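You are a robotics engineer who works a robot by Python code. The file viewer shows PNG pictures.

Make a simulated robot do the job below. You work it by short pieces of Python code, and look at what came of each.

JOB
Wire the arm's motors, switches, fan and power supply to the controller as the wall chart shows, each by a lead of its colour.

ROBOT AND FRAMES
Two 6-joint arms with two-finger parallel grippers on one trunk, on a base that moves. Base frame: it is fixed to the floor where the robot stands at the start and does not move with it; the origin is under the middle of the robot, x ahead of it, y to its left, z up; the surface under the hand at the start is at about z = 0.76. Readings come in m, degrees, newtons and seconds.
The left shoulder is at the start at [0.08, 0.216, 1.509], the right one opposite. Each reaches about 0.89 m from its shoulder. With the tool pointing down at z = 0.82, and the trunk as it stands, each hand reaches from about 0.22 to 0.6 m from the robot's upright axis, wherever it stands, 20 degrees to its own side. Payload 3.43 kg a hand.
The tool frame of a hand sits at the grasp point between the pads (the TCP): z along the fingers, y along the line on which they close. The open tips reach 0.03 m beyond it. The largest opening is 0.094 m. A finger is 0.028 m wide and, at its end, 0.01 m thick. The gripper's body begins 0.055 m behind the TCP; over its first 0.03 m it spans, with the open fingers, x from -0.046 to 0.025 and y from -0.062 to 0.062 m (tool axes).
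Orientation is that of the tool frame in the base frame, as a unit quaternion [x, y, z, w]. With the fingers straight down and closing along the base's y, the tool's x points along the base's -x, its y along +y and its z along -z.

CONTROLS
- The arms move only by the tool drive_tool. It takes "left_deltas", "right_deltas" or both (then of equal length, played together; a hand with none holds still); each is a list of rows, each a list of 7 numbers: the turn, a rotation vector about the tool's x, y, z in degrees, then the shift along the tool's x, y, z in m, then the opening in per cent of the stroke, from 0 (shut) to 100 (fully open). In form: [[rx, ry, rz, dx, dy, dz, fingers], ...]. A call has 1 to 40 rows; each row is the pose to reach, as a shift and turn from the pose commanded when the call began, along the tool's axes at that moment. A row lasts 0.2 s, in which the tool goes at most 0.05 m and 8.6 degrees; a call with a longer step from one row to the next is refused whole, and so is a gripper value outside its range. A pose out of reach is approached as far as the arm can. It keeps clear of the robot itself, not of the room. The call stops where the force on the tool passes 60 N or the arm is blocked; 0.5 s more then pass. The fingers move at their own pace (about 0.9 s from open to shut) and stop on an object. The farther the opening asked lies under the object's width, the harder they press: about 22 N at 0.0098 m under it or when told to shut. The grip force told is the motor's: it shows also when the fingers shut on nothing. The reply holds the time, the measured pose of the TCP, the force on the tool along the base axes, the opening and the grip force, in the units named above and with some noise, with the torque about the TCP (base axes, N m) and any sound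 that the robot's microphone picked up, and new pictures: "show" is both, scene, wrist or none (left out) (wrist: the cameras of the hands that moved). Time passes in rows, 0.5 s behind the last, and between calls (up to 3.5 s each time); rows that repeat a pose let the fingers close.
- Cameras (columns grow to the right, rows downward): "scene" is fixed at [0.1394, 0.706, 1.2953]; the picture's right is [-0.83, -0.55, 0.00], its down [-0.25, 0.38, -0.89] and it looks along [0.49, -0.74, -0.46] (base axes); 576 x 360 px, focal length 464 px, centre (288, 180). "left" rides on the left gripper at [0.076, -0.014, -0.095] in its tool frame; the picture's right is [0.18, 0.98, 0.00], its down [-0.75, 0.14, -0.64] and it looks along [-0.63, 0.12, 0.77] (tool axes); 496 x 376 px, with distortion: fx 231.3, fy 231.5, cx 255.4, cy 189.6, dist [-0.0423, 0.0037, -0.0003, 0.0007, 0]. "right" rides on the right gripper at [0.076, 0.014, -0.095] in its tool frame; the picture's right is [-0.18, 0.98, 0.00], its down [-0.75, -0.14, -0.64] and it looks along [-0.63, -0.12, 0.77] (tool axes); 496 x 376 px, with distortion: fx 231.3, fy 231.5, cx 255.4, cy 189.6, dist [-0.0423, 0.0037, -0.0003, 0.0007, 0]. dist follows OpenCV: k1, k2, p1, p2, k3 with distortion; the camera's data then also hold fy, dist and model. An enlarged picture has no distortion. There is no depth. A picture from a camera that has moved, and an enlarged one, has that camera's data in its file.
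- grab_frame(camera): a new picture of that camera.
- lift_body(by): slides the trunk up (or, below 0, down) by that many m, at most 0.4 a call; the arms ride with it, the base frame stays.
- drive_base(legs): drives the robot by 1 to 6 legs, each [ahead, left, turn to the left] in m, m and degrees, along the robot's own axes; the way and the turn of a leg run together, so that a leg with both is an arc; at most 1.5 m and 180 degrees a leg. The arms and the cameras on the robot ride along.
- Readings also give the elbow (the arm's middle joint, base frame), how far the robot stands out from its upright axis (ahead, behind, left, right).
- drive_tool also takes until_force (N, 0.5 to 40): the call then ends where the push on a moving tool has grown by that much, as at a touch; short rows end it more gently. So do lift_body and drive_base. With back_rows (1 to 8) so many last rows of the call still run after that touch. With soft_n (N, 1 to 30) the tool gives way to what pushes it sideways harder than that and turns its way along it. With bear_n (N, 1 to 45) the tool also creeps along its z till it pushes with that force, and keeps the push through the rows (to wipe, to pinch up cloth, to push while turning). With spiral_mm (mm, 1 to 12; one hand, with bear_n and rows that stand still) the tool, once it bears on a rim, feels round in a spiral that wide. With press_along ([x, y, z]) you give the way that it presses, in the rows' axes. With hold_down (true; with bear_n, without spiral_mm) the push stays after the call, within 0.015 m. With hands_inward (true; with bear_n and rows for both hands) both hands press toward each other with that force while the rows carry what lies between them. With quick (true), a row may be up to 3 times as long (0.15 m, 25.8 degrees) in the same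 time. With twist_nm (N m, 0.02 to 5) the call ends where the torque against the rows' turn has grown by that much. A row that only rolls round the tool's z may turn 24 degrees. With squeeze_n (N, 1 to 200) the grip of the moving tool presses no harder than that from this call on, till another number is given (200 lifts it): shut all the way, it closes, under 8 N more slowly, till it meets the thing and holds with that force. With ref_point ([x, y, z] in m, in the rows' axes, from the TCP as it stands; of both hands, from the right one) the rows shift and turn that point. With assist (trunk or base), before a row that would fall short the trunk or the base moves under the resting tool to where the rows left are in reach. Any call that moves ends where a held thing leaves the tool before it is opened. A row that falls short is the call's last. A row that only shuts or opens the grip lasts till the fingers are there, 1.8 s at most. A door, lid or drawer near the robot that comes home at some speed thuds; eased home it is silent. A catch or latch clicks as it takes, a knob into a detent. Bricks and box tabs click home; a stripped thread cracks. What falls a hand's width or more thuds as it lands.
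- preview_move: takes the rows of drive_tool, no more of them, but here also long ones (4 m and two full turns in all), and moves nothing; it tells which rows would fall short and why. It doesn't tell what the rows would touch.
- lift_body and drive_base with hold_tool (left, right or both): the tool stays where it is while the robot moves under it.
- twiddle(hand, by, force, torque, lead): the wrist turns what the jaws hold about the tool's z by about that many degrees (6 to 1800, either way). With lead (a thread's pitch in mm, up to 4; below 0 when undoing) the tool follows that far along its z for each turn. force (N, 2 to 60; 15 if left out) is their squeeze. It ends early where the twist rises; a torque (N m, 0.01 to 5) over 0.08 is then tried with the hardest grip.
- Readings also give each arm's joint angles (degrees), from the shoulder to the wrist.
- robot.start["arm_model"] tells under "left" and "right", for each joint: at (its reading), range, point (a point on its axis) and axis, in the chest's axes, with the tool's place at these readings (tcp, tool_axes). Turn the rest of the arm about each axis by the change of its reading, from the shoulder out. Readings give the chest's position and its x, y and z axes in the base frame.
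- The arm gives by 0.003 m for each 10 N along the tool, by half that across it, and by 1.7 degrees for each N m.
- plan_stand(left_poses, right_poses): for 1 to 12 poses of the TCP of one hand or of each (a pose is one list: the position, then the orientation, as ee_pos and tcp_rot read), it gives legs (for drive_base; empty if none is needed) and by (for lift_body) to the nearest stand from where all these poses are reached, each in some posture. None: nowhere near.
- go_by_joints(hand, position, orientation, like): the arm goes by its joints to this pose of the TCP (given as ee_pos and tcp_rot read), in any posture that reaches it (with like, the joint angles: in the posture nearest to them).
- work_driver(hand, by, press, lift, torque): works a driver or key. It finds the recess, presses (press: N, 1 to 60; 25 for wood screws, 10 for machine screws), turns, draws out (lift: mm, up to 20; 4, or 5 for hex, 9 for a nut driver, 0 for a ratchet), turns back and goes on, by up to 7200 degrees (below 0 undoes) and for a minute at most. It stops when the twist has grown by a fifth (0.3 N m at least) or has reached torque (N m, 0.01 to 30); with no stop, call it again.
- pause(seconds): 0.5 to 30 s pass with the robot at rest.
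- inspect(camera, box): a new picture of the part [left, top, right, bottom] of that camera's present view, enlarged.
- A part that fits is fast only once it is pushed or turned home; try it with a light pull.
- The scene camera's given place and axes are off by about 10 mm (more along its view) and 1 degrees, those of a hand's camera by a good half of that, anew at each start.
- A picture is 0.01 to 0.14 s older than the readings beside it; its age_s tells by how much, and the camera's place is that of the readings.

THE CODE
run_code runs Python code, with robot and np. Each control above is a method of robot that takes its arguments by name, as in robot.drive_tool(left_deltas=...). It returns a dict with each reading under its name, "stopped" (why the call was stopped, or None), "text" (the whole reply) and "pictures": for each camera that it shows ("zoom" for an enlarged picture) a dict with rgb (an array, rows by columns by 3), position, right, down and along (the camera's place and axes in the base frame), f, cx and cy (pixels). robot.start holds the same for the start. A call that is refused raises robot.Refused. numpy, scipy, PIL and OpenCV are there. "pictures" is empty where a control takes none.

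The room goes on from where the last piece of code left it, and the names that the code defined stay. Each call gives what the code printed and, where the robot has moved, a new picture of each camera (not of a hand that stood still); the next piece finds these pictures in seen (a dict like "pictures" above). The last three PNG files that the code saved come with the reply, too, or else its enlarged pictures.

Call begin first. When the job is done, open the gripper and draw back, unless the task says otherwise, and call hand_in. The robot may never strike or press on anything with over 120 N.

Request:
begin()

```text
The code runs in /workdir/runs/start0.
clock: 0.0
left_ee_pos: [0.5859, 0.2388, 1.0945]
left_tcp_rot: [-0.001, 1.0, 0.0, 0.0]
left_wrist_force: [0.6, 0.2, -0.3]
left_torque: [0.02, -0.02, 0.01]
left_gripper_width: 0.0937
left_gripper_force: 0.1
left_joint angles: [2.7, 27.8, 0.0, 86.0, 0.0, -113.8, -2.7]
left_elbow: [0.2803, 0.2255, 1.2048]
right_ee_pos: [0.4084, -0.2128, 1.0207]
right_tcp_rot: [-0.001, 1.0, 0.0, 0.0]
right_wrist_force: [0.2, 1.1, 0.1]
right_torque: [0.0, 0.02, -0.02]
right_gripper_width: 0.0941
right_gripper_force: 0.1
right_joint angles: [-0.6, -2.8, 0.0, 114.0, 0.0, -111.2, 0.6]
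right_elbow: [0.1007, -0.215, 1.1447]
trunk travel left (down, up): [-0.84, 0.0]
robot x, y, heading: [-0.0021, 0.0008, 0.1]
stands out: [0.633, 0.332, 0.305, 0.304]
chest position: [0.0008, 0.0003, 1.5083]
chest axes: [[1.0, 0.0, -0.0002], [0.0, 1.0, 0.0], [0.0002, 0.0, 1.0]]
at 0 s; pictures: scene, right, left
```

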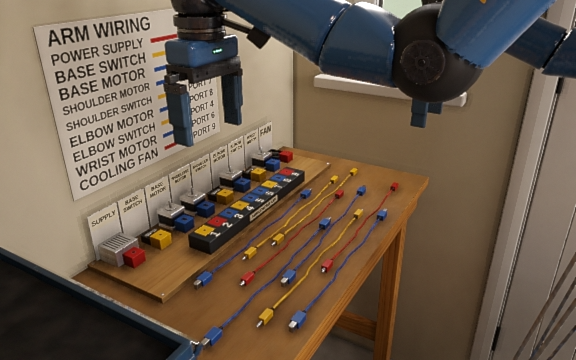

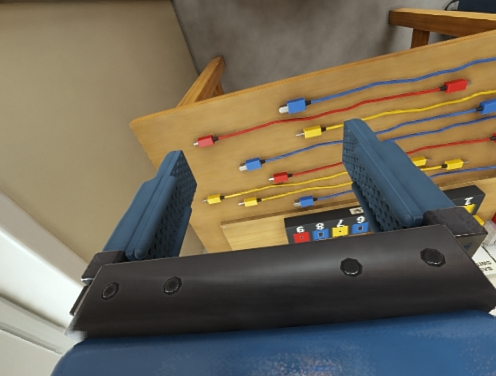

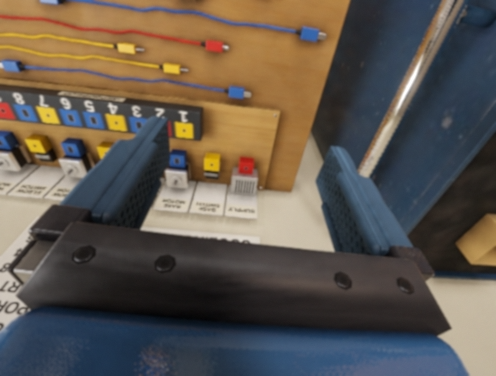

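```python
print(robot.start.keys())
print({k:(v if k!='rgb' else v.shape) for k,v in robot.start['pictures']['scene'].items()})
print({k:(v if k!='rgb' else v.shape) for k,v in robot.start['pictures']['left'].items()})
print(robot.start['arm_model'])
r=robot.inspect(camera='scene',box=[20,0,260,210])
r=robot.inspect(camera='scene',box=[70,110,320,290])
r=robot.inspect(camera='scene',box=[180,150,420,360])
print(r['text'])
```

```text
dict_keys(['stopped', 'text', 'clock', 'left_ee_pos', 'left_tcp_rot', 'left_wrist_force', 'left_torque', 'left_gripper_width', 'left_gripper_force', 'left_joint angles', 'left_elbow', 'right_ee_pos', 'right_tcp_rot', 'right_wrist_force', 'right_torque', 'right_gripper_width', 'right_gripper_force', 'right_joint angles', 'right_elbow', 'trunk travel left (down, up)', 'robot x, y, heading', 'stands out', 'chest position', 'chest axes', 'pictures', 'arm_model'])
{'position': array([0.1394, 0.706 , 1.2953]), 'right': array([-0.8343, -0.5513,  0.    ]), 'down': array([-0.252 ,  0.3813, -0.8894]), 'along': array([ 0.4904, -0.742 , -0.4571]), 'f': 464.4, 'cx': 288.0, 'cy': 180.0, 'age_s': 0.046, 'rgb': (360, 576, 3)}
{'position': array([0.5114, 0.2244, 1.1904]), 'right': array([-1.846e-01,  9.828e-01, -3.000e-04]), 'down': array([0.7541, 0.1419, 0.6412]), 'along': array([ 0.6303,  0.1182, -0.7673]), 'f': 231.3, 'cx': 255.4, 'cy': 189.6, 'fy': 231.5, 'dist': array([-0.0423,  0.0037, -0.0003,  0.0007,  0.    ]), 'model': 'radial', 'age_s': 0.052, 'rgb': (376, 496, 3)}
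{'left': {'at': [2.69, 27.77, 0.0, 86.02, 0.0, -113.79, -2.68], 'range': [[-107.0, 107.0], [-66.0, 124.0], [0.0, 0.0], [2.0, 147.0], [-164.0, 164.0], [-115.0, 115.0], [-172.0, 172.0]], 'point': [[0.0796, 0.2156, 0.1021], [0.0797, 0.2156, 0.0002], [0.1303, 0.218, -0.096], [0.2811, 0.2251, -0.3032], [0.3889, 0.2301, -0.296], [0.5863, 0.2394, -0.2089], [0.5863, 0.2394, -0.2789]], 'axis': [[-0.0002, 0.0, 1.0], [0.0469, -0.9989, 0.0], [0.0, 0.0, 0.0], [0.0469, -0.9989, 0.0], [-0.9139, -0.0429, -0.4036], [0.0469, -0.9989, 0.0], [-0.0002, -0.0001, 1.0]], 'slides': [False, False, False, False, False, False, False], 'tcp': [0.5863, 0.2394, -0.4139], 'tool_axes': [[-1.0, -0.0001, -0.0002], [-0.0001, 1.0, 0.0001], [0.0002, 0.0001, -1.0]]}, 'right': {'at': [-0.55, -2.82, 0.0, 114.01, 0.03, -111.16, 0.59], 'range': [[-107.0, 107.0], [-66.0, 124.0], [0.0, 0.0], [2.0, 147.0], [-164.0, 164.0], [-115.0, 115.0], [-172.0, 172.0]], 'point': [[0.0796, -0.2156, 0.1021], [0.0797, -0.2156, 0.0002], [0.0744, -0.2157, -0.1084], [0.0989, -0.2155, -0.3636], [0.207, -0.2144, -0.3613], [0.4083, -0.2125, -0.2832], [0.4084, -0.2125, -0.3532]], 'axis': [[0.0002, 0.0, -1.0], [0.0096, -1.0, 0.0], [0.0, 0.0, 0.0], [0.0096, -1.0, 0.0], [0.9322, 0.0089, 0.3617], [0.0098, -1.0, -0.0004], [0.0007, 0.0005, -1.0]], 'slides': [False, False, False, False, False, False, False], 'tcp': [0.4085, -0.2124, -0.4882], 'tool_axes': [[-1.0, 0.0005, -0.0007], [0.0005, 1.0, 0.0005], [0.0007, 0.0005, -1.0]]}}
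1.71 times; it has an f, cx and cy of its own
at 0 s; pictures: 002_zoom.png, 003_zoom.png, 004_zoom.png
```

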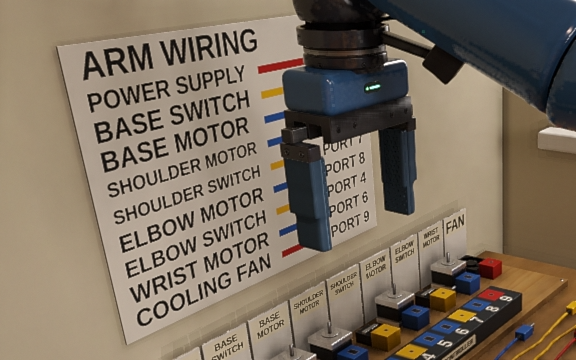

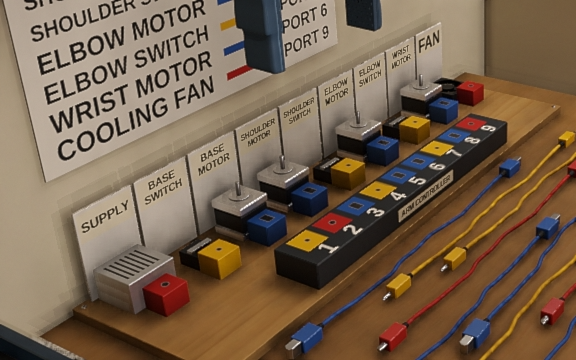

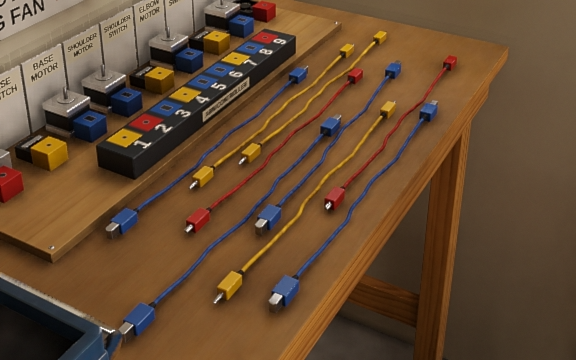

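```python
import numpy as np, cv2
from scipy.spatial.transform import Rotation as Rot, Slerp
from PIL import Image
S={'last':robot.start}
def upd(r):
    S['last']=r; return r
def pose(h,r=None):
    r=r or S['last']
    return np.array(r[h+'_ee_pos']), Rot.from_quat(r[h+'_tcp_rot'])
CMD={h:list(pose(h)) for h in('left','right')}
GR={'left':100,'right':100}
def rows_to(h,p,R,g=None,step=0.04,astep=7.5,p0=None,R0=None,n=None):
    if p0 is None: p0,R0=CMD[h]
    g=GR[h] if g is None else g
    d=R0.inv().apply(np.array(p)-p0); rv=(R0.inv()*R).as_rotvec(degrees=True)
    if n is None: n=max(1,int(np.ceil(max(np.linalg.norm(d)/step,np.linalg.norm(rv)/astep))))
    return [list(map(float,list(rv*(i+1)/n)+list(d*(i+1)/n)+[g])) for i in range(n)]
def brief(r,h):
    p,R=pose(h,r)
    print(h,'t=%.1f'%r['clock'],'p',np.round(p,4),'z',np.round(R.apply([0,0,1]),3),'y',np.round(R.apply([0,1,0]),3),'F',r[h+'_wrist_force'],'w',r[h+'_gripper_width'],'gf',r[h+'_gripper_force'],'stop:',r['stopped'])
def savepic(pic,name,scale=1):
    im=Image.fromarray(pic['rgb'])
    if scale!=1: im=im.resize((int(im.width*scale),int(im.height*scale)),Image.LANCZOS)
    im.save(name)
r=upd(robot.drive_tool(left_deltas=rows_to('left',[0.42,0.26,1.15],CMD['left'][1])))
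print(r['text'])
r=robot.inspect(camera='scene',box=[20,0,260,210])
```

```text
clock: 0.9
left_ee_pos: [0.5752, 0.242, 1.0968]
left_tcp_rot: [-0.001, 1.0, 0.0, 0.0]
left_wrist_force: [1.1, 0.4, 0.6]
left_torque: [-0.04, -0.03, 0.02]
left_gripper_width: 0.0937
left_gripper_force: 0.0
left_joint angles: [2.9, 26.3, 0.0, 88.9, 0.0, -115.3, -2.9]
left_elbow: [0.2735, 0.2255, 1.1984]
left hand out of reach, approached as far as the arm can: row 1 (row 1: joint 5 at its end (1 is at the shoulder); short by 0.025 m and 0.0 degrees)
right_ee_pos: [0.4089, -0.2128, 1.0203]
right_tcp_rot: [-0.001, 1.0, 0.0, 0.0]
right_wrist_force: [0.3, -0.5, -0.1]
right_torque: [-0.01, 0.0, 0.01]
right_gripper_width: 0.0941
right_gripper_force: 0.1
right_joint angles: [-0.6, -2.8, 0.0, 113.9, 0.0, -111.1, 0.6]
right_elbow: [0.1007, -0.215, 1.1447]
left joints allow a turn about the tool's z of: [170.0, -170.0]
trunk travel left (down, up): [-0.84, 0.0]
robot x, y, heading: [-0.0021, 0.0008, 0.1]
stands out: [0.623, 0.332, 0.305, 0.304]
chest position: [0.0012, 0.0003, 1.5083]
chest axes: [[1.0, 0.0, -0.0005], [0.0, 1.0, 0.0], [0.0005, 0.0, 1.0]]
at 1 s; pictures: scene, left, 006_zoom.png
```

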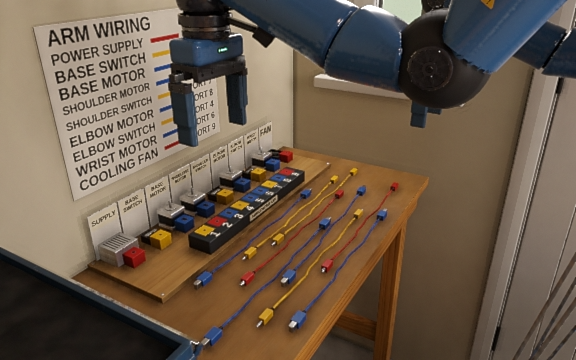

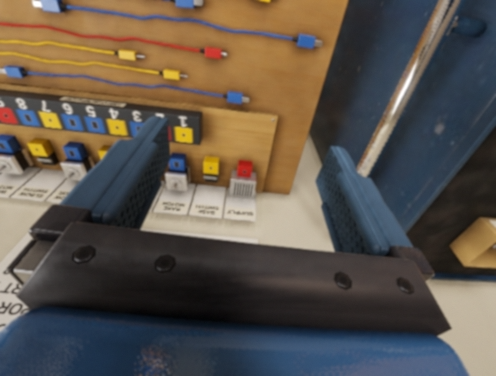

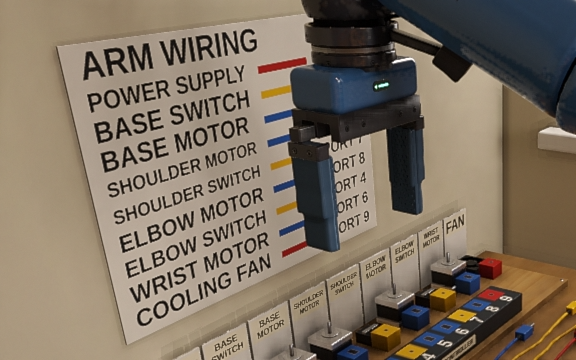

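```python
CMD['left']=list(pose('left'))
rows=rows_to('left',[0.40,0.30,1.0],CMD['left'][1])
print(robot.preview_move(left_deltas=rows)['text'])
r=upd(robot.drive_tool(left_deltas=rows))
brief(r,'left')
r=robot.inspect(camera='scene',box=[20,0,260,210])
r=robot.inspect(camera='scene',box=[130,10,250,160])
```

```text
every row is in reach
left t=2.6 p [0.3999 0.2979 0.9997] z [ 0.002 -0.002 -1.   ] y [-0.002  1.    -0.002] F [-1.4, 0.4, -0.5] w 0.0937 gf 0.1 stop: None
at 3 s; pictures: scene, left, 010_zoom.png, 011_zoom.png
```

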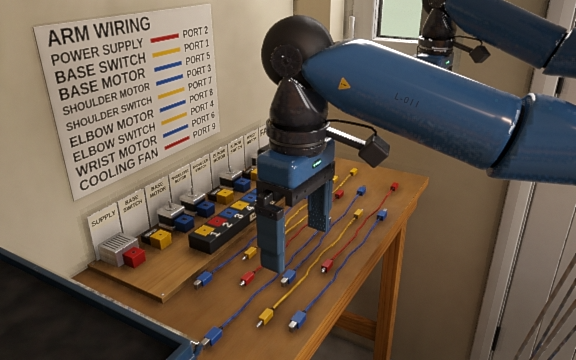

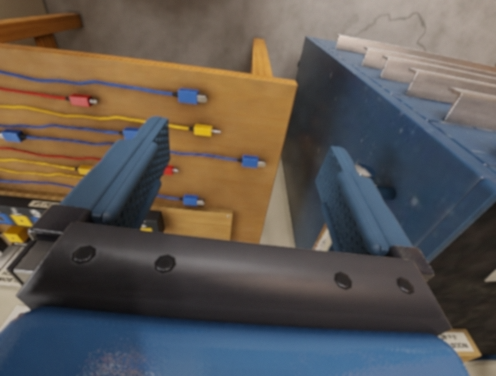

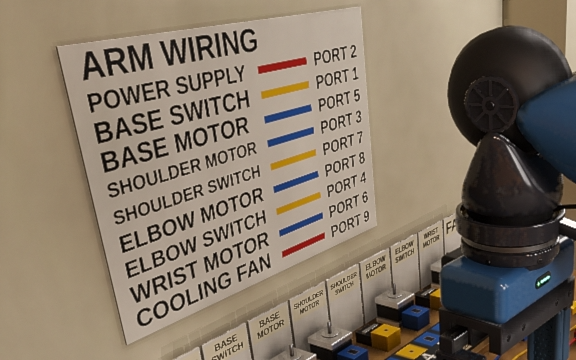

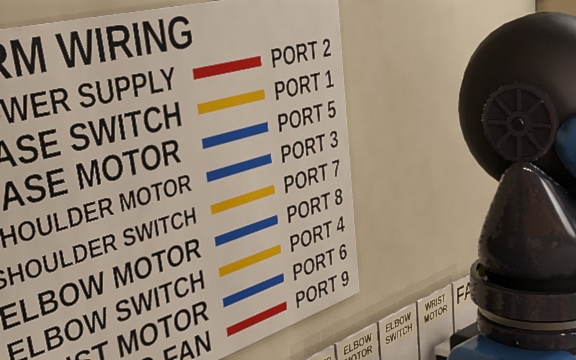

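```python
CMD['left']=[np.array([0.40,0.30,1.0]),CMD['left'][1]]
print(type(S['last']['right_ee_pos']),S['last']['right_ee_pos'],S['last']['right_tcp_rot'])
RD=Rot.from_quat([0,1,0,0])
def mv(h,p,R=None,g=None,hold=0,quiet=False,step=0.04,astep=7.5,check=True,**kw):
    R=CMD[h][1] if R is None else R
    if g is not None: GR[h]=g
    rows=rows_to(h,p,R,step=step,astep=astep)
    rows+= [rows[-1]]*hold
    if check:
        t=robot.preview_move(**{h+'_deltas':rows})['text']
        if 'every row is in reach' not in t:
            raise RuntimeError('preview: '+t)
    r=upd(robot.drive_tool(**{h+'_deltas':rows},**kw))
    if r['stopped'] or 'out of reach' in r['text']:
        CMD[h]=list(pose(h)); print('!!',r['stopped'],[l for l in r['text'].split('\n') if 'reach' in l])
    else: CMD[h]=[np.array(p,float),R]
    snd=[l for l in r['text'].split('\n') if 'sound' in l or 'hear' in l]
    if snd: print(snd)
    if not quiet: brief(r,h)
    return r
CMD['right']=list(pose('right'))
mv('right',[0.53,-0.06,0.95],RD,hold=2)
r=robot.grab_frame(camera='right'); print(r['text']); print({k:v for k,v in r['pictures']['right'].items() if k!='rgb'})
r=robot.inspect(camera='right',box=[170,90,370,240]); print({k:v for k,v in r['pictures']['zoom'].items() if k!='rgb'},r['pictures']['zoom']['rgb'].shape)
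```

```text
<class 'list'> [0.4081, -0.2128, 1.0207] [-0.001, 1.0, 0.0, 0.0]
right t=4.4 p [ 0.5294 -0.0571  0.9486] z [ 0.  0. -1.] y [-0.002  1.     0.   ] F [-0.1, -0.1, 0.4] w 0.0941 gf 0.0 stop: None
taken
{'position': array([ 0.4527, -0.0435,  1.0443]), 'right': array([1.841e-01, 9.829e-01, 2.000e-04]), 'down': array([ 0.7534, -0.1412,  0.6422]), 'along': array([ 0.6312, -0.118 , -0.7665]), 'f': 231.3, 'cx': 255.4, 'cy': 189.6, 'fy': 231.5, 'dist': array([-0.0423,  0.0037, -0.0003,  0.0007,  0.    ]), 'model': 'radial', 'age_s': 0.051}
{'position': array([ 0.4527, -0.0435,  1.0443]), 'right': array([1.841e-01, 9.829e-01, 2.000e-04]), 'down': array([ 0.7534, -0.1412,  0.6422]), 'along': array([ 0.6312, -0.118 , -0.7665]), 'f': 564.6, 'cx': 211.5, 'cy': 248.9, 'age_s': 0.051} (375, 496, 3)
at 4 s; pictures: scene, right, 016_zoom.png
```

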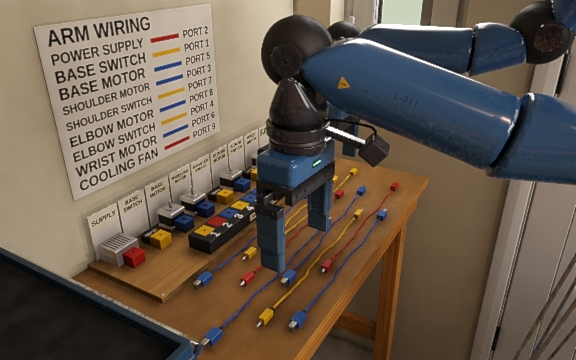

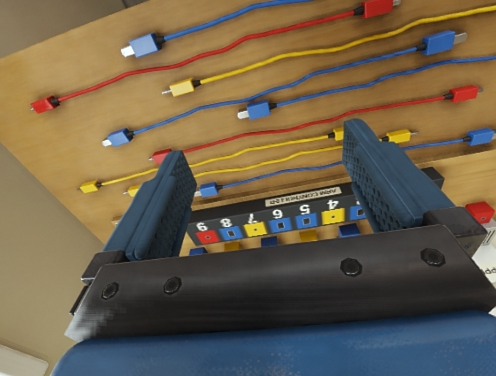

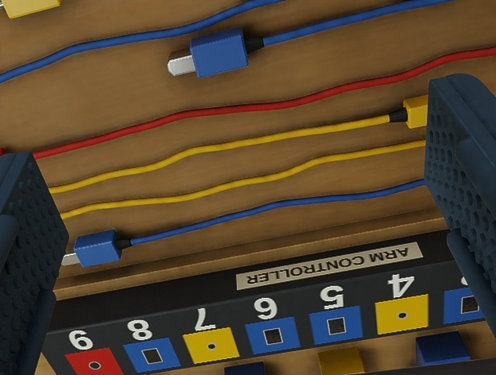

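```python
def ray(pic,u,v):
    fx=pic['f']; fy=pic.get('fy',fx)
    if 'dist' in pic:
        K=np.array([[fx,0,pic['cx']],[0,fy,pic['cy']],[0,0,1.]])
        x,y=cv2.undistortPoints(np.array([[[u,v]]],float),K,np.array(pic['dist'],float))[0,0]
    else: x,y=(u-pic['cx'])/fx,(v-pic['cy'])/fy
    d=x*np.array(pic['right'])+y*np.array(pic['down'])+np.array(pic['along'])
    return np.array(pic['position']),d/np.linalg.norm(d)
def onz(pic,u,v,z):
    o,d=ray(pic,u,v); return o+d*(z-o[2])/d[2]
def proj(pic,P):
    d=np.array(P)-pic['position']; x=d@pic['right']/(d@pic['along']); y=d@pic['down']/(d@pic['along'])
    if 'dist' in pic:
        k1,k2,p1,p2,k3=pic['dist']; r2=x*x+y*y; c=1+k1*r2+k2*r2*r2+k3*r2**3
        x,y=x*c+2*p1*x*y+p2*(r2+2*x*x), y*c+p1*(r2+2*y*y)+2*p2*x*y
    return np.array([pic['cx']+pic['f']*x,pic['cy']+pic.get('fy',pic['f'])*y])
def tri(obs):
    A=np.zeros((3,3));b=np.zeros(3);rs=[]
    for pic,u,v in obs:
        o,d=ray(pic,u,v); M=np.eye(3)-np.outer(d,d); A+=M;b+=M@o; rs.append((o,M))
    P=np.linalg.solve(A,b); return P,[round(float(np.linalg.norm(M@(P-o))),4) for o,M in rs]
p1=seen['right']; sc=robot.start['pictures']['scene']; r0=robot.start['pictures']['right']; l0=robot.start['pictures']['left']
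print('port9',tri([(p1,208,237),(r0,302,238),(sc,288,171)]))
print('port1',tri([(l0,184,130),(sc,204,230)]))
print('port7',tri([(p1,255,228),(r0,340,230),(l0,47,115)]))
print('red plug far',tri([(p1,42,105),(r0,206,141),(sc,394,187)]))
print('blue plug',tri([(p1,146,45),(r0,296,106),(sc,382,214)]))
print('supply sock',tri([(l0,246,164),(sc,133,253)]))
print('fan sock',onz(sc,287,153,0.8))
for u,v in [(430,178),(200,345),(327,160),(163,297),(88,265)]: print(onz(sc,u,v,0.76))
```

```text
port9 (array([ 0.73121367, -0.17356793,  0.79587716]), [0.0097, 0.0103, 0.0197])
port1 (array([0.73968656, 0.11956789, 0.75585266]), [0.0009, 0.0009])
port7 (array([ 0.7181265 , -0.09637199,  0.8142478 ]), [0.003, 0.003, 0.0049])
red plug far (array([ 0.50044972, -0.32538264,  0.74479003]), [0.0125, 0.0098, 0.0136])
blue plug (array([ 0.46601309, -0.16362064,  0.75067425]), [0.0055, 0.0083, 0.0091])
supply sock (array([0.79788182, 0.25658887, 0.75668804]), [0.0003, 0.0003])
fan sock [ 0.75865854 -0.22619881  0.8       ]
[ 0.41855952 -0.37130114  0.76      ]
[0.52642599 0.35837177 0.76      ]
[ 0.69053921 -0.32258012  0.76      ]
[0.65136179 0.31500398 0.76      ]
[0.83332388 0.33054448 0.76      ]
at 4 s; pictures: none, as the robot has not moved
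```

```python
import time
AM=robot.start['arm_model']
from scipy.optimize import least_squares
def rotm(a,th):
    a=np.array(a,float); a/=np.linalg.norm(a); K=np.array([[0,-a[2],a[1]],[a[2],0,-a[0]],[-a[1],a[0],0]])
    return np.eye(3)+np.sin(th)*K+(1-np.cos(th))*K@K
JI=[0,1,3,4,5,6]
def fk(h,q):
    m=AM[h]; Rm=np.eye(3); t=np.zeros(3); pts=[]
    for k,j in enumerate(JI):
        p=np.array(m['point'][j]); pts.append(Rm@p+t)
        Rj=rotm(m['axis'][j],np.radians(q[k]-m['at'][j]))
        t=Rm@(p-Rj@p)+t; Rm=Rm@Rj
    return Rm@np.array(m['tcp'])+t, Rm@np.array(m['tool_axes']).T, pts
def q6(h,r=None):
    r=r or S['last']; return np.array(r[h+'_joint angles'])[JI]
def chest(r=None):
    r=r or S['last']; return np.array(r['chest position']),np.array(r['chest axes']).T
def ik(h,p,R,q0,c=None,C=None):
    if c is None: c,C=chest()
    if C is None: C=np.eye(3)
    pl=C.T@(np.array(p)-c); Rl=C.T@R.as_matrix()
    lo=np.array(AM[h]['range'])[JI,0]; hi=np.array(AM[h]['range'])[JI,1]
    def f(q):
        a,b,_=fk(h,q); return np.r_[(a-pl)*1000,Rot.from_matrix(b@Rl.T).as_rotvec(degrees=True)*3]
    s=least_squares(f,np.clip(q0,lo+.01,hi-.01),bounds=(lo,hi),max_nfev=60)
    return s.x,np.linalg.norm(s.fun)
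c,C=chest()
for h in('left','right'):
    a,b,_=fk(h,q6(h)); print(C@a+c,S['last'][h+'_ee_pos'],q6(h))
print(S['last']['text'])
t=time.time(); r=robot.inspect(camera='right',box=[190,200,290,260]); print(time.time()-t)
r=robot.inspect(camera='right',box=[220,80,300,140])
r=robot.inspect(camera='right',box=[110,20,210,110])
```

```text
[0.40110323 0.29662731 1.00136511] [0.3999, 0.2968, 1.0003] [  14.4   -3.1  110.6    0.  -107.5  -14.4]
[ 0.53048987 -0.05845008  0.95012083] [0.5294, -0.0571, 0.9486] [-19.4  20.   71.8   0.  -91.8  19.4]
clock: 4.4
left_ee_pos: [0.3999, 0.2968, 1.0003]
left_tcp_rot: [-0.001, 1.0, 0.0, 0.0]
left_wrist_force: [-0.5, 1.1, 0.7]
left_mean force: [0.14, -0.04, 0.17]
left_torque: [0.02, -0.04, -0.03]
left_gripper_width: 0.0937
left_gripper_force: 0.1
left_joint angles: [14.4, -3.1, 0.0, 110.6, 0.0, -107.5, -14.4]
left_elbow: [0.099, 0.2192, 1.1468]
right_ee_pos: [0.5294, -0.0571, 0.9486]
right_tcp_rot: [-0.001, 1.0, 0.0, 0.0]
right_wrist_force: [-0.1, -0.1, 0.4]
right_mean force: [0.39, 0.05, -0.26]
right_torque: [0.01, -0.01, 0.01]
right_gripper_width: 0.0941
right_gripper_force: 0.0
right_joint angles: [-19.4, 20.0, 0.0, 71.8, 0.0, -91.8, 19.4]
right_elbow: [0.2291, -0.1657, 1.1836]
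right joints allow a turn about the tool's z of: [150.0, -190.0]
trunk travel left (down, up): [-0.84, 0.0]
robot x, y, heading: [-0.0022, 0.0008, 0.1]
stands out: [0.579, 0.332, 0.36, 0.305]
chest position: [0.0002, -0.0016, 1.5095]
chest axes: [[1.0, 0.0, 0.0004], [0.0, 1.0, 0.0004], [-0.0004, -0.0004, 1.0]]
0.5762042999267578
at 4 s; pictures: 018_zoom.png, 019_zoom.png, 020_zoom.png
```

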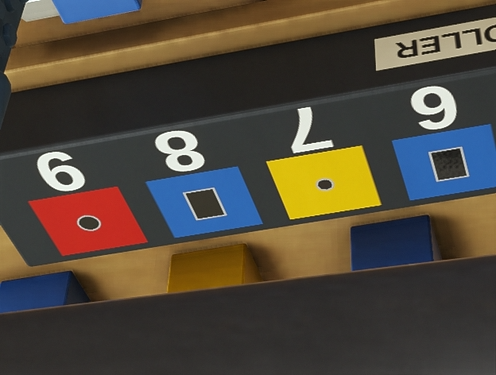

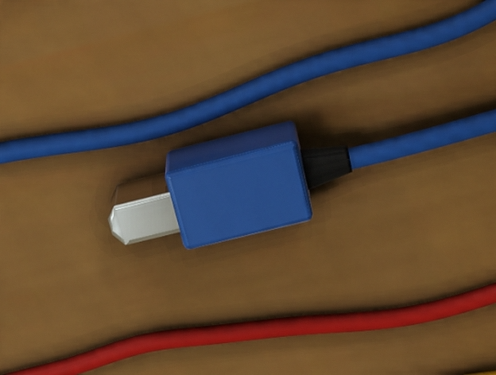

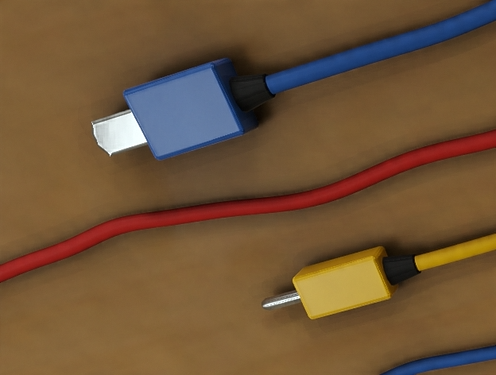

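```python
CMD['left']=list(pose('left'))
RZ=lambda a:Rot.from_euler('z',a,degrees=True)
RY=lambda a:Rot.from_euler('y',a,degrees=True)
RX=lambda a:Rot.from_euler('x',a,degrees=True)
mv('left',[0.38,0.30,0.98],RZ(-115)*RD,hold=2)
```

```text
left t=8.1 p [0.3819 0.3016 0.9782] z [ 0.007 -0.    -1.   ] y [ 0.905 -0.425  0.007] F [-0.8, -0.5, -0.8] w 0.0937 gf 0.1 stop: None
at 8 s; pictures: scene, left
```

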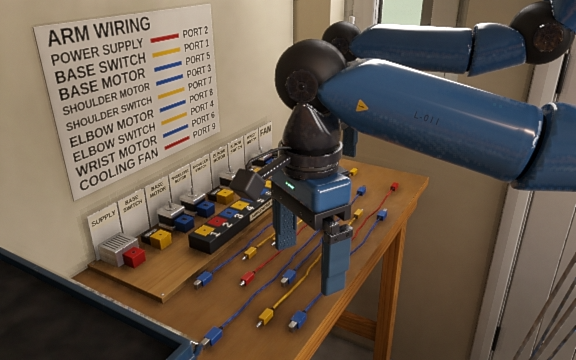

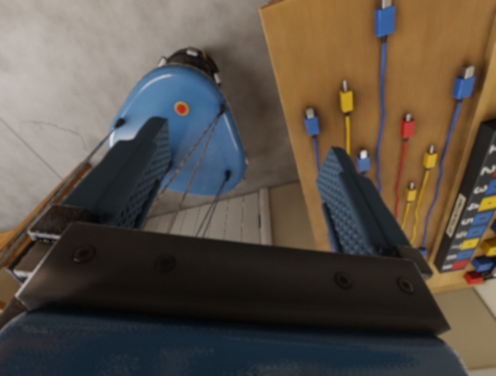

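```python
pl=seen['left']
for z in (0.15,0.25,0.35):
    print(z,[np.round(onz(pl,u,v,z),3) for u,v in [(245,175),(230,110),(190,65),(112,130),(215,198)]])
print([np.round(onz(pl,u,v,0.76),3) for u,v in [(261,8),(318,190)]])
r=robot.inspect(camera='left',box=[90,20,330,250])
```

```text
0.15 [array([ 0.185, -0.268,  0.15 ]), array([0.218, 0.062, 0.15 ]), array([0.131, 0.258, 0.15 ]), array([-0.305,  0.114,  0.15 ]), array([-0.014, -0.373,  0.15 ])]
0.25 [array([ 0.208, -0.198,  0.25 ]), array([0.238, 0.096, 0.25 ]), array([0.16 , 0.271, 0.25 ]), array([-0.229,  0.143,  0.25 ]), array([ 0.031, -0.292,  0.25 ])]
0.35 [array([ 0.232, -0.128,  0.35 ]), array([0.258, 0.13 , 0.35 ]), array([0.189, 0.284, 0.35 ]), array([-0.152,  0.171,  0.35 ]), array([ 0.076, -0.211,  0.35 ])]
[array([0.408, 0.369, 0.76 ]), array([0.444, 0.093, 0.76 ])]
at 8 s; pictures: 024_zoom.png
```

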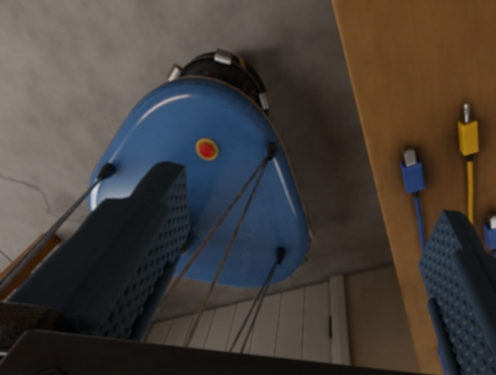

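```python
def Rcols(x,z):
    x=np.array(x,float);z=np.array(z,float);x/=np.linalg.norm(x);z/=np.linalg.norm(z)
    return Rot.from_matrix(np.c_[x,np.cross(z,x),z])
RINS=Rcols([-1,0,-1],[1,0,-1])
RPL=Rcols([0,1,1],[0,1,-1]); RPR=Rcols([0,-1,1],[0,-1,-1])
def ikall(h,p,R,c,C=None):
    out=[]
    for q5 in (-90,0,90):
      for q7 in (-120,0,120):
        q,e=ik(h,p,R,[0,20,80,q5,-60,q7],c,C)
        if e<1 and not any(np.abs(q-o).max()<2 for o in out): out.append(q)
    return out
for bx,zc in [(0.1,1.4),(0.1,1.3)]:
    print('stand',bx,zc)
    c=np.array([bx,0,zc])
    for name,p,R in [('ins',[0.71,0.12,0.83],RINS),('ins',[0.71,-0.18,0.83],RINS),('ins',[0.78,0.25,0.83],RINS),('ins',[0.78,-0.23,0.83],RINS),
        ('pickL',[0.47,0.2,0.79],RPL),('pickL',[0.62,0.22,0.79],RPL),('pickL',[0.55,0.3,0.79],RPL),('pickL',[0.58,0.05,0.79],RPL),('pickR',[0.47,-0.15,0.79],RPR),('pickR',[0.5,-0.3,0.79],RPR),('pickR',[0.62,-0.28,0.79],RPR)]:
        print(name,p,[np.round(q).astype(int).tolist() for q in ikall('right',p,R,c,np.eye(3))])
```

```text
stand 0.1 1.4
ins [0.71, 0.12, 0.83] [[-41, 32, 40, -43, -43, 66], [-41, 32, 40, 137, 43, -114]]
ins [0.71, -0.18, 0.83] [[-5, 6, 78, -6, -39, 8]]
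ins [0.78, 0.25, 0.83] []
ins [0.78, -0.23, 0.83] [[2, 18, 61, 2, -35, -3]]
pickL [0.47, 0.2, 0.79] [[-43, 10, 66, 42, -50, 112]]
pickL [0.62, 0.22, 0.79] []
pickL [0.55, 0.3, 0.79] []
pickL [0.58, 0.05, 0.79] [[-17, 14, 60, -133, 67, -90], [-17, 14, 60, 47, -67, 90]]
pickR [0.47, -0.15, 0.79] [[-36, 3, 74, -36, -105, -55], [-36, 3, 74, 144, 105, 125]]
pickR [0.5, -0.3, 0.79] [[-11, -2, 80, -44, -89, -74], [-11, -2, 80, 136, 89, 106]]
pickR [0.62, -0.28, 0.79] [[-10, 20, 51, -44, -84, -69], [-10, 20, 51, 136, 84, 111]]
stand 0.1 1.3
ins [0.71, 0.12, 0.83] [[-41, 26, 68, -32, -61, 49], [-41, 26, 68, 148, 61, -132]]
ins [0.71, -0.18, 0.83] [[-5, 5, 97, -4, -58, 6]]
ins [0.78, 0.25, 0.83] []
ins [0.78, -0.23, 0.83] [[2, 16, 83, 2, -54, -2]]
pickL [0.47, 0.2, 0.79] [[-43, 6, 89, 35, -65, 127]]
pickL [0.62, 0.22, 0.79] [[-33, 31, 53, 42, -62, 110]]
pickL [0.55, 0.3, 0.79] [[-45, 30, 55, 37, -55, 121]]
pickL [0.58, 0.05, 0.79] [[-17, 10, 84, 43, -81, 105]]
pickR [0.47, -0.15, 0.79] []
pickR [0.5, -0.3, 0.79] [[-11, -5, 101, -45, -102, -87], [-11, -5, 101, 135, 102, 93]]
pickR [0.62, -0.28, 0.79] [[-10, 15, 77, -45, -99, -84], [-10, 15, 77, 135, 99, 96]]
at 8 s; pictures: none, as the robot has not moved
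```

```python
mv('left',[0.40,0.28,0.96],RD)
r=upd(robot.drive_base(legs=[[0.1,0,0]])); print(r['stopped'],r['robot x, y, heading'])
r=upd(robot.lift_body(by=-0.08,hold_tool='both')); print(r['text'])
```

```text
left t=11.8 p [0.4017 0.2822 0.9585] z [ 0.     0.004 -1.   ] y [0.002 1.    0.004] F [-0.1, -0.7, 0.8] w 0.0937 gf 0.1 stop: None
None [0.1005, -0.0023, -0.0]
clock: 15.8
left_ee_pos: [0.5028, 0.2832, 0.9598]
left_tcp_rot: [0.002, 1.0, 0.002, 0.001]
left_wrist_force: [-0.5, 0.3, 0.3]
left_torque: [0.01, 0.0, 0.04]
left_gripper_width: 0.0937
left_gripper_force: 0.1
left_joint angles: [11.6, -2.1, 0.0, 116.7, -0.2, -114.5, -11.9]
left_elbow: [0.2017, 0.2214, 1.0652]
right_ee_pos: [0.6298, -0.0575, 0.9483]
right_tcp_rot: [-0.001, 1.0, 0.0, 0.0]
right_wrist_force: [0.0, 0.4, 0.7]
right_torque: [-0.02, 0.0, 0.01]
right_gripper_width: 0.0941
right_gripper_force: 0.0
right_joint angles: [-19.4, 20.6, 0.0, 85.6, 0.0, -106.1, 19.4]
right_elbow: [0.3338, -0.1615, 1.1011]
trunk travel left (down, up): [-0.76, 0.08]
robot x, y, heading: [0.1004, -0.0023, -0.0]
stands out: [0.579, 0.377, 0.344, 0.305]
chest position: [0.1011, -0.0004, 1.4279]
chest axes: [[1.0, 0.0, -0.0003], [0.0, 1.0, 0.0], [0.0003, 0.0, 1.0]]
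at 16 s; pictures: scene, right, left
```

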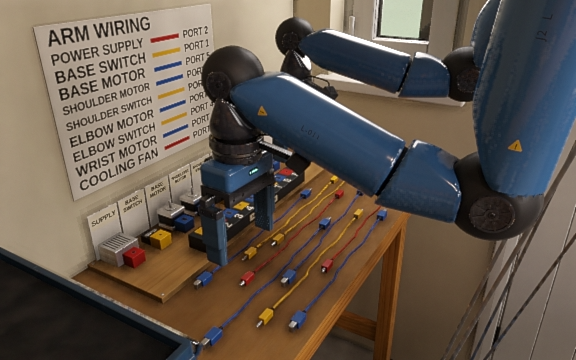

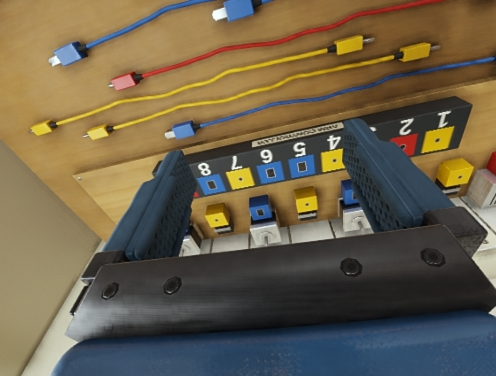

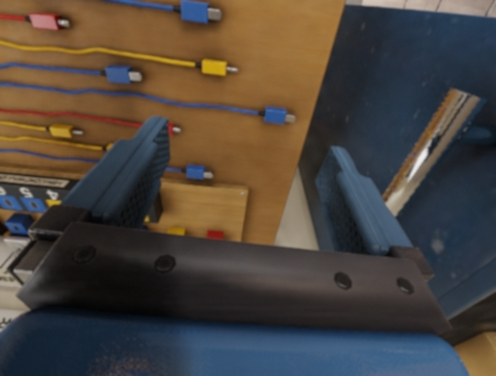

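```python
for h in CMD: CMD[h]=list(pose(h))
def snap(h,box=(0,0,496,260),k=3.0):
    l,t,rr,b=box; tw,th=496/k,376/k
    nx=int(np.ceil((rr-l)/(tw*0.92)-0.09)); ny=int(np.ceil((b-t)/(th*0.92)-0.09))
    xs=np.linspace(l,rr-tw,nx) if nx>1 else [max(0,min(496-tw,(l+rr-tw)/2))]; ys=np.linspace(t,b-th,ny) if ny>1 else [max(0,min(376-th,(t+b-th)/2))]
    tiles=[];res=[]
    for y in ys:
        for x in xs:
            r=robot.inspect(camera=h,box=[int(round(x)),int(round(y)),int(round(x+tw)),int(round(y+th))]); tiles.append(r['pictures']['zoom']); res.append(r)
    F=231.3*k
    ext=np.array([[(-0.5-T['cx'])/T['f'],(-0.5-T['cy'])/T['f'],(T['rgb'].shape[1]-.5-T['cx'])/T['f'],(T['rgb'].shape[0]-.5-T['cy'])/T['f']] for T in tiles])
    x0,y0,x1,y1=ext[:,0].min(),ext[:,1].min(),ext[:,2].max(),ext[:,3].max()
    W,H=int((x1-x0)*F),int((y1-y0)*F); cx,cy=-x0*F,-y0*F
    out=np.zeros((H,W,3),np.uint8)
    for T in tiles:
        s=F/T['f']; M=np.array([[s,0,cx-s*T['cx']],[0,s,cy-s*T['cy']]])
        w=cv2.warpAffine(T['rgb'],M,(W,H),flags=cv2.INTER_CUBIC,borderMode=cv2.BORDER_REPLICATE)
        m=cv2.warpAffine(np.ones(T['rgb'].shape[:2],np.uint8),M,(W,H),flags=cv2.INTER_NEAREST)>0
        out[m]=w[m]
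    pic={k_:np.mean([T[k_] for T in tiles],0) for k_ in('position','right','down','along')}
    pic.update(f=F,cx=cx,cy=cy,rgb=out,hand=h,spread=np.ptp([T['position'] for T in tiles],axis=0))
    return pic
mv('right',[0.70,-0.06,0.93],RY(-10)*RD,hold=3)
VW=[]
t=time.time();VW.append(snap('right'));print(time.time()-t,VW[-1]['spread'],VW[-1]['rgb'].shape)
savepic(VW[-1],'m0.png')
r=robot.inspect(camera='right',box=[200,50,300,120]);print(r.keys())
```

```text
right t=16.8 p [ 0.7006 -0.0607  0.9309] z [ 0.171  0.    -0.985] y [0. 1. 0.] F [0.2, -0.1, -0.3] w 0.0941 gf 0.2 stop: None
7.012696266174316 [0. 0. 0.] (845, 1605, 3)
dict_keys(['stopped', 'text', '4.87 times; it has an f, cx and cy of its own', 'pictures'])
at 17 s; pictures: scene, right, m0.png
```

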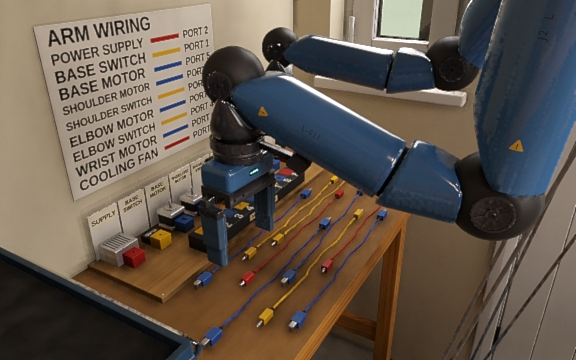

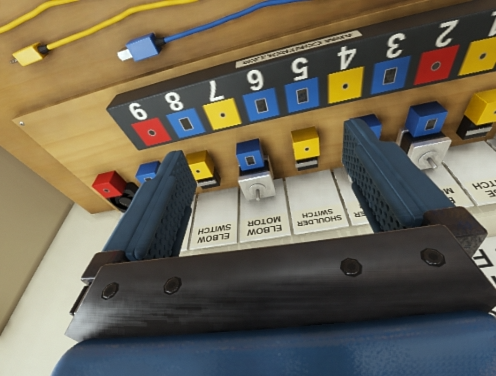

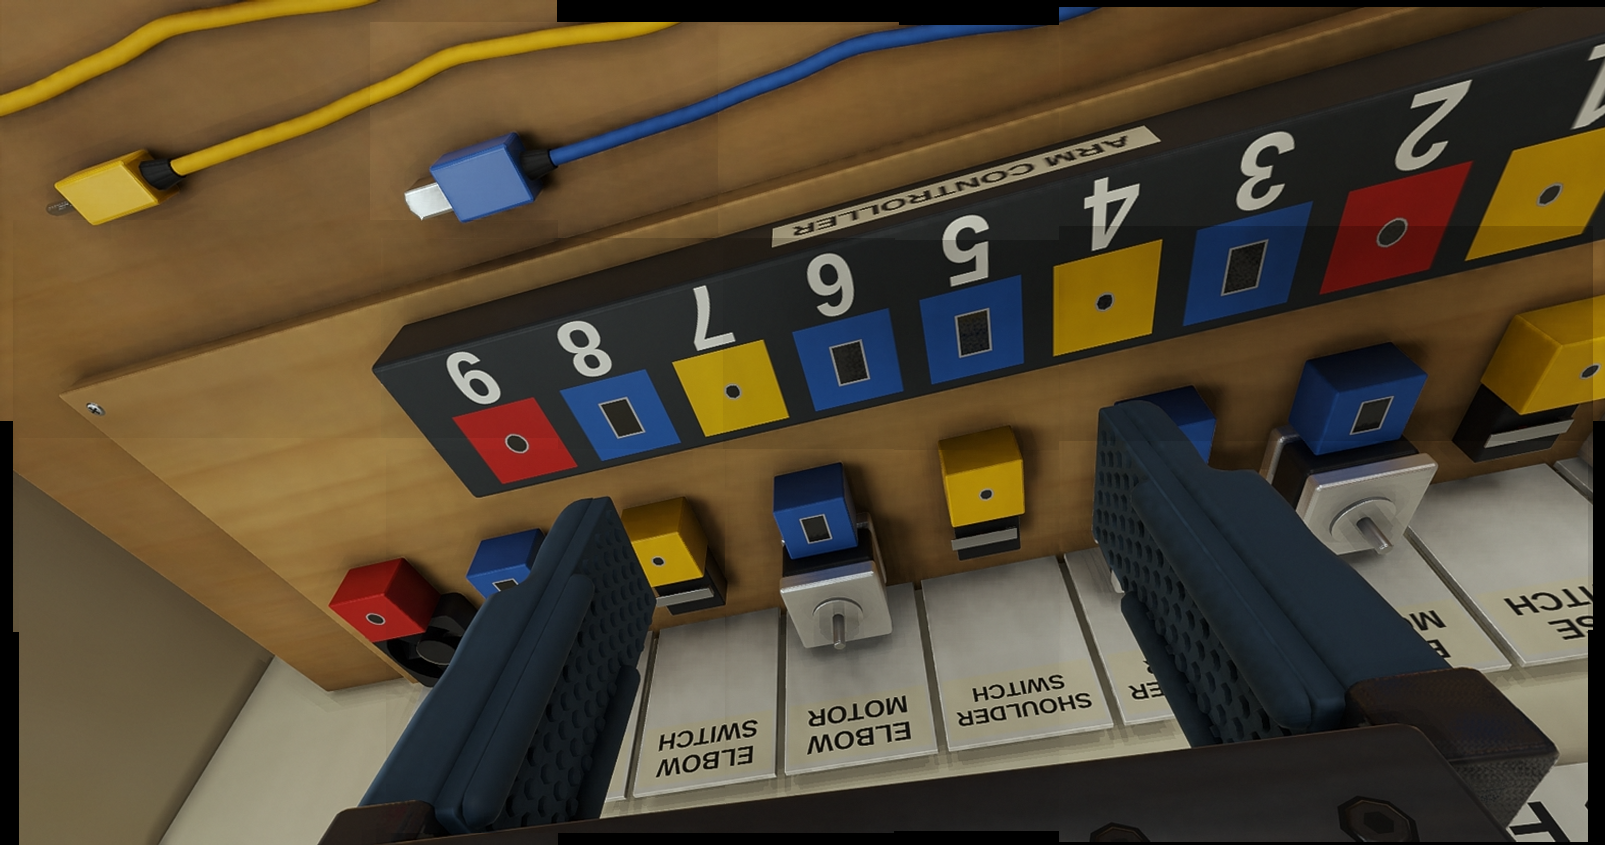

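```python
for p,R in [([0.69,0.06,0.93],RZ(20)*RY(-10)*RD),([0.70,-0.17,0.93],RZ(-15)*RY(-10)*RD),([0.66,-0.10,0.92],RZ(60)*RY(-10)*RD),([0.67,0.0,0.92],RZ(-60)*RY(-10)*RD)]:
    try:
        mv('right',p,R,hold=3); VW.append(snap('right'))
    except RuntimeError as e: print(e)
for i in (1,2,3): savepic(VW[i],'m%d.png'%i,0.7)
```

```text
right t=18.3 p [0.6916 0.0611 0.9311] z [ 0.164  0.057 -0.985] y [-0.34   0.94  -0.002] F [0.0, 0.1, -0.4] w 0.0941 gf 0.1 stop: None
right t=20.2 p [ 0.699  -0.1697  0.9297] z [ 0.169 -0.047 -0.985] y [ 0.265  0.964 -0.001] F [-0.1, -0.5, 0.5] w 0.0941 gf 0.0 stop: None
right t=22.9 p [ 0.66   -0.0992  0.9183] z [ 0.087  0.149 -0.985] y [-0.864  0.504 -0.   ] F [1.2, 0.4, 0.0] w 0.0941 gf 0.0 stop: None
right t=26.8 p [6.717e-01 2.000e-04 9.217e-01] z [ 0.084 -0.154 -0.985] y [ 0.866  0.5   -0.005] F [-0.5, 0.8, 0.4] w 0.0941 gf 0.0 stop: None
at 27 s; pictures: scene, right, m1.png, m2.png, m3.png
```

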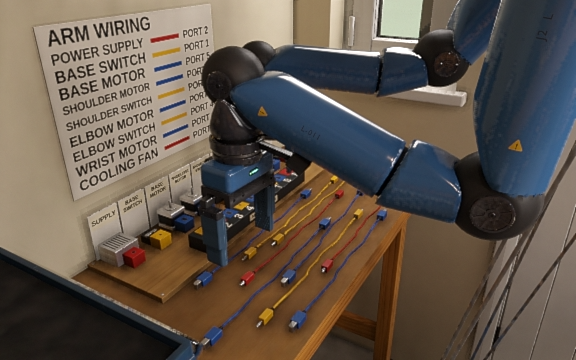

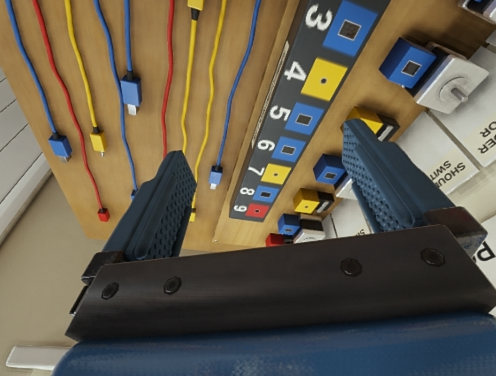

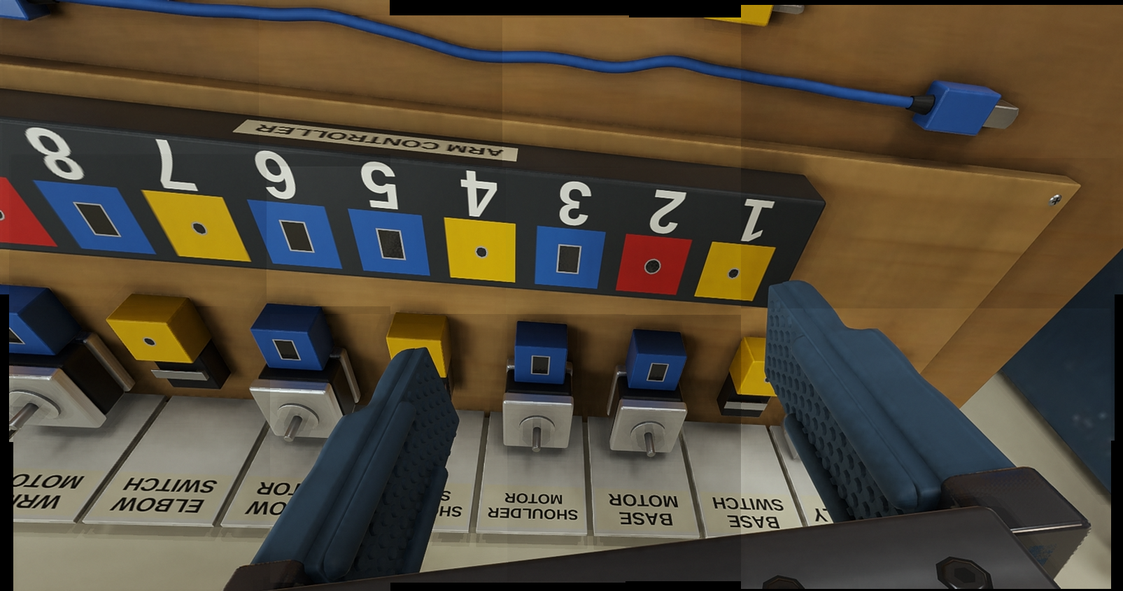

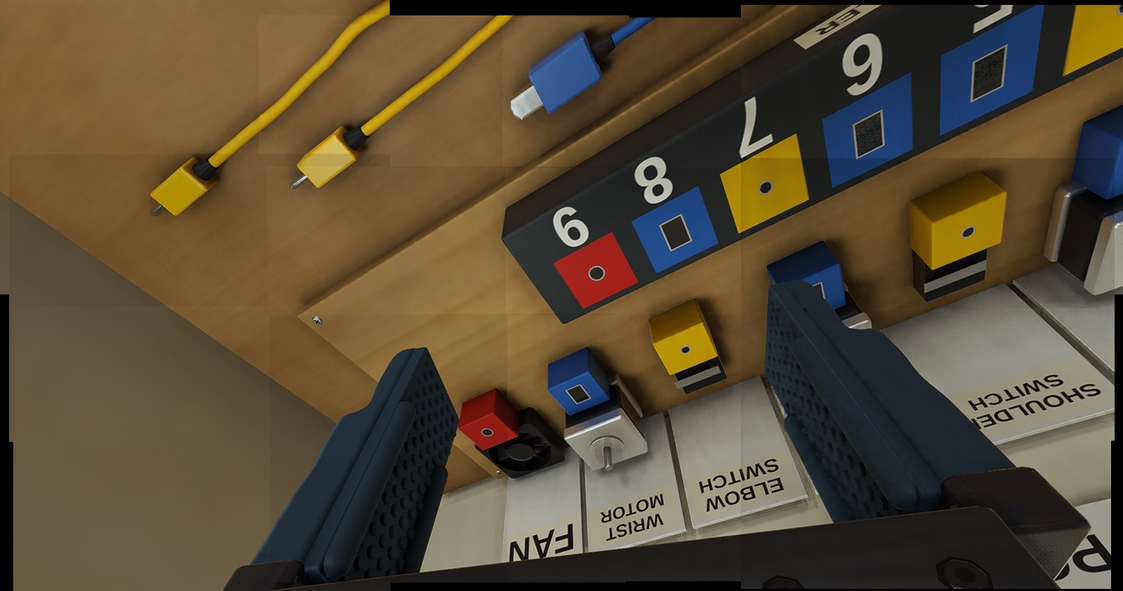

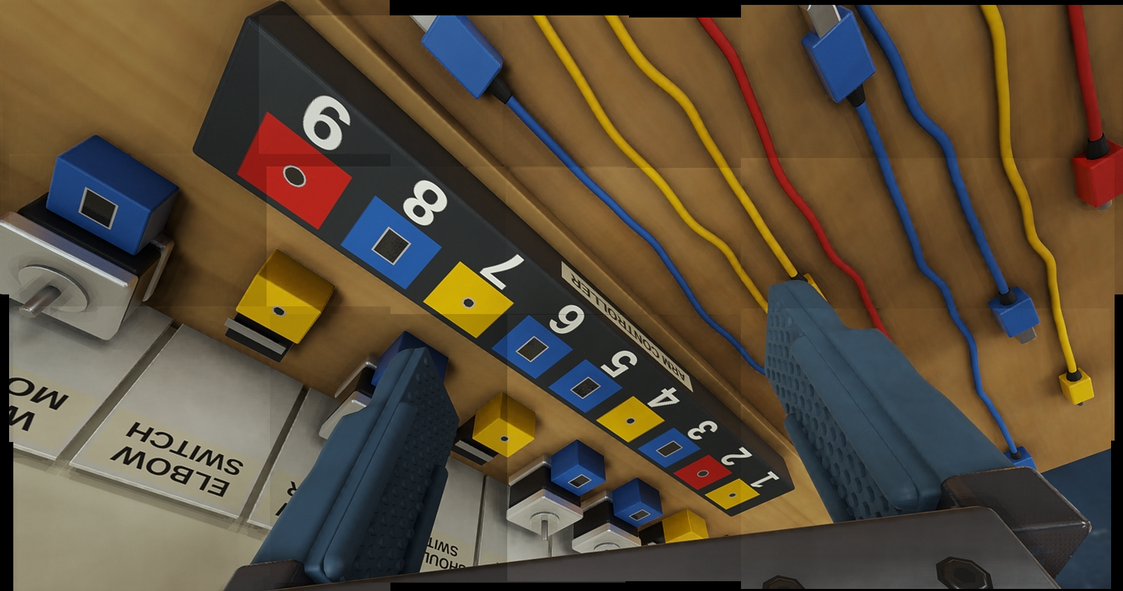

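```python
def cmask(rgb,col):
    hsv=cv2.cvtColor(cv2.GaussianBlur(rgb,(0,0),0.7),cv2.COLOR_RGB2HSV); H,Sa,V=[hsv[...,i].astype(int) for i in range(3)]
    if col=='r': return ((H<6)|(H>170))&(Sa>130)&(V>60)
    if col=='y': return (H>=20)&(H<32)&(Sa>185)&(V>90)
    if col=='b': return (H>103)&(H<122)&(Sa>125)&(V>70)
def holes(pic,col):
    m=cmask(pic['rgb'],col).astype(np.uint8)
    cs,hi=cv2.findContours(m,cv2.RETR_CCOMP,cv2.CHAIN_APPROX_NONE); out=[]
    for c,h_ in zip(cs,hi[0] if hi is not None else []):
        if h_[3]>=0:
            a=cv2.contourArea(c)
            if 40<a<9000 and a/cv2.contourArea(cv2.convexHull(c))>0.88:
                M=cv2.moments(c); out.append((M['m10']/a*np.sign(M['m00']),M['m01']/a*np.sign(M['m00']),a,c))
    return out
PC='yrbybbybr'; DC='rybbybybr'
P9,e=tri([(VW[0],516,443),(VW[2],597/.7,273/.7),(VW[3],294/.7,176/.7)]);print(P9,e)
P1,e=tri([(VW[0],1549,194),(VW[1],734/.7,273/.7),(VW[3],732/.7,495/.7)]);print(P1,e)
D9,e=tri([(VW[0],375,619),(VW[2],487/.7,432/.7)]);print(D9,e)
D3,e=tri([(VW[0],1374,413),(VW[1],658/.7,372/.7),(VW[3],641/.7,514/.7)]);print(D3,e)
X0={}
for i in range(9):
    X0['P%d'%(i+1)]=P1+(P9-P1)*i/8; X0['D%d'%(i+1)]=D3+(D9-D3)*(i-2)/6
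COL={**{'P%d'%(i+1):PC[i] for i in range(9)},**{'D%d'%(i+1):DC[i] for i in range(9)}}
def find_obs(pic,X,tol=0.012):
    hs={c:holes(pic,c) for c in 'ryb'}; o={}
    for k,P in X.items():
        best=None
        for u,v,a,c in hs[COL[k]]:
            o_,d=ray(pic,u,v); e=np.linalg.norm(np.cross(P-o_,d))
            if e<tol and (best is None or e<best[0]): best=(e,u,v,c)
        if best: o[k]=best[1:]
    return o
OB=[find_obs(p,X0) for p in VW]
for o in OB: print(list(o))
```

```text
[ 0.73756061 -0.1782129   0.79653626] [0.0008, 0.0024, 0.0023]
[0.71644654 0.14553552 0.80073478] [0.001, 0.0007, 0.0015]
[ 0.81478662 -0.29306113  0.79668261] [0.0007, 0.0007]
[0.78878098 0.12907266 0.79563747] [0.0012, 0.0014, 0.0021]
['P1', 'P2', 'D2', 'D3', 'P4', 'P5', 'D5', 'P6', 'D6', 'P7', 'D7', 'P8', 'P9', 'D9']
['P1', 'P2', 'P3', 'D3', 'P4', 'D4', 'P5', 'P6', 'D6', 'P7', 'D7', 'P8']
['P5', 'D5', 'P6', 'P7', 'D7', 'P8', 'D8', 'P9', 'D9']
['P1', 'P2', 'P3', 'D3', 'P4', 'D4', 'P5', 'D5', 'P6', 'P7', 'D7', 'P8', 'D8', 'P9']
['P3', 'P4', 'D4', 'P5', 'P6', 'D6', 'P7', 'D7', 'P8', 'D8', 'P9']
at 27 s; pictures: none, as the robot has not moved
```

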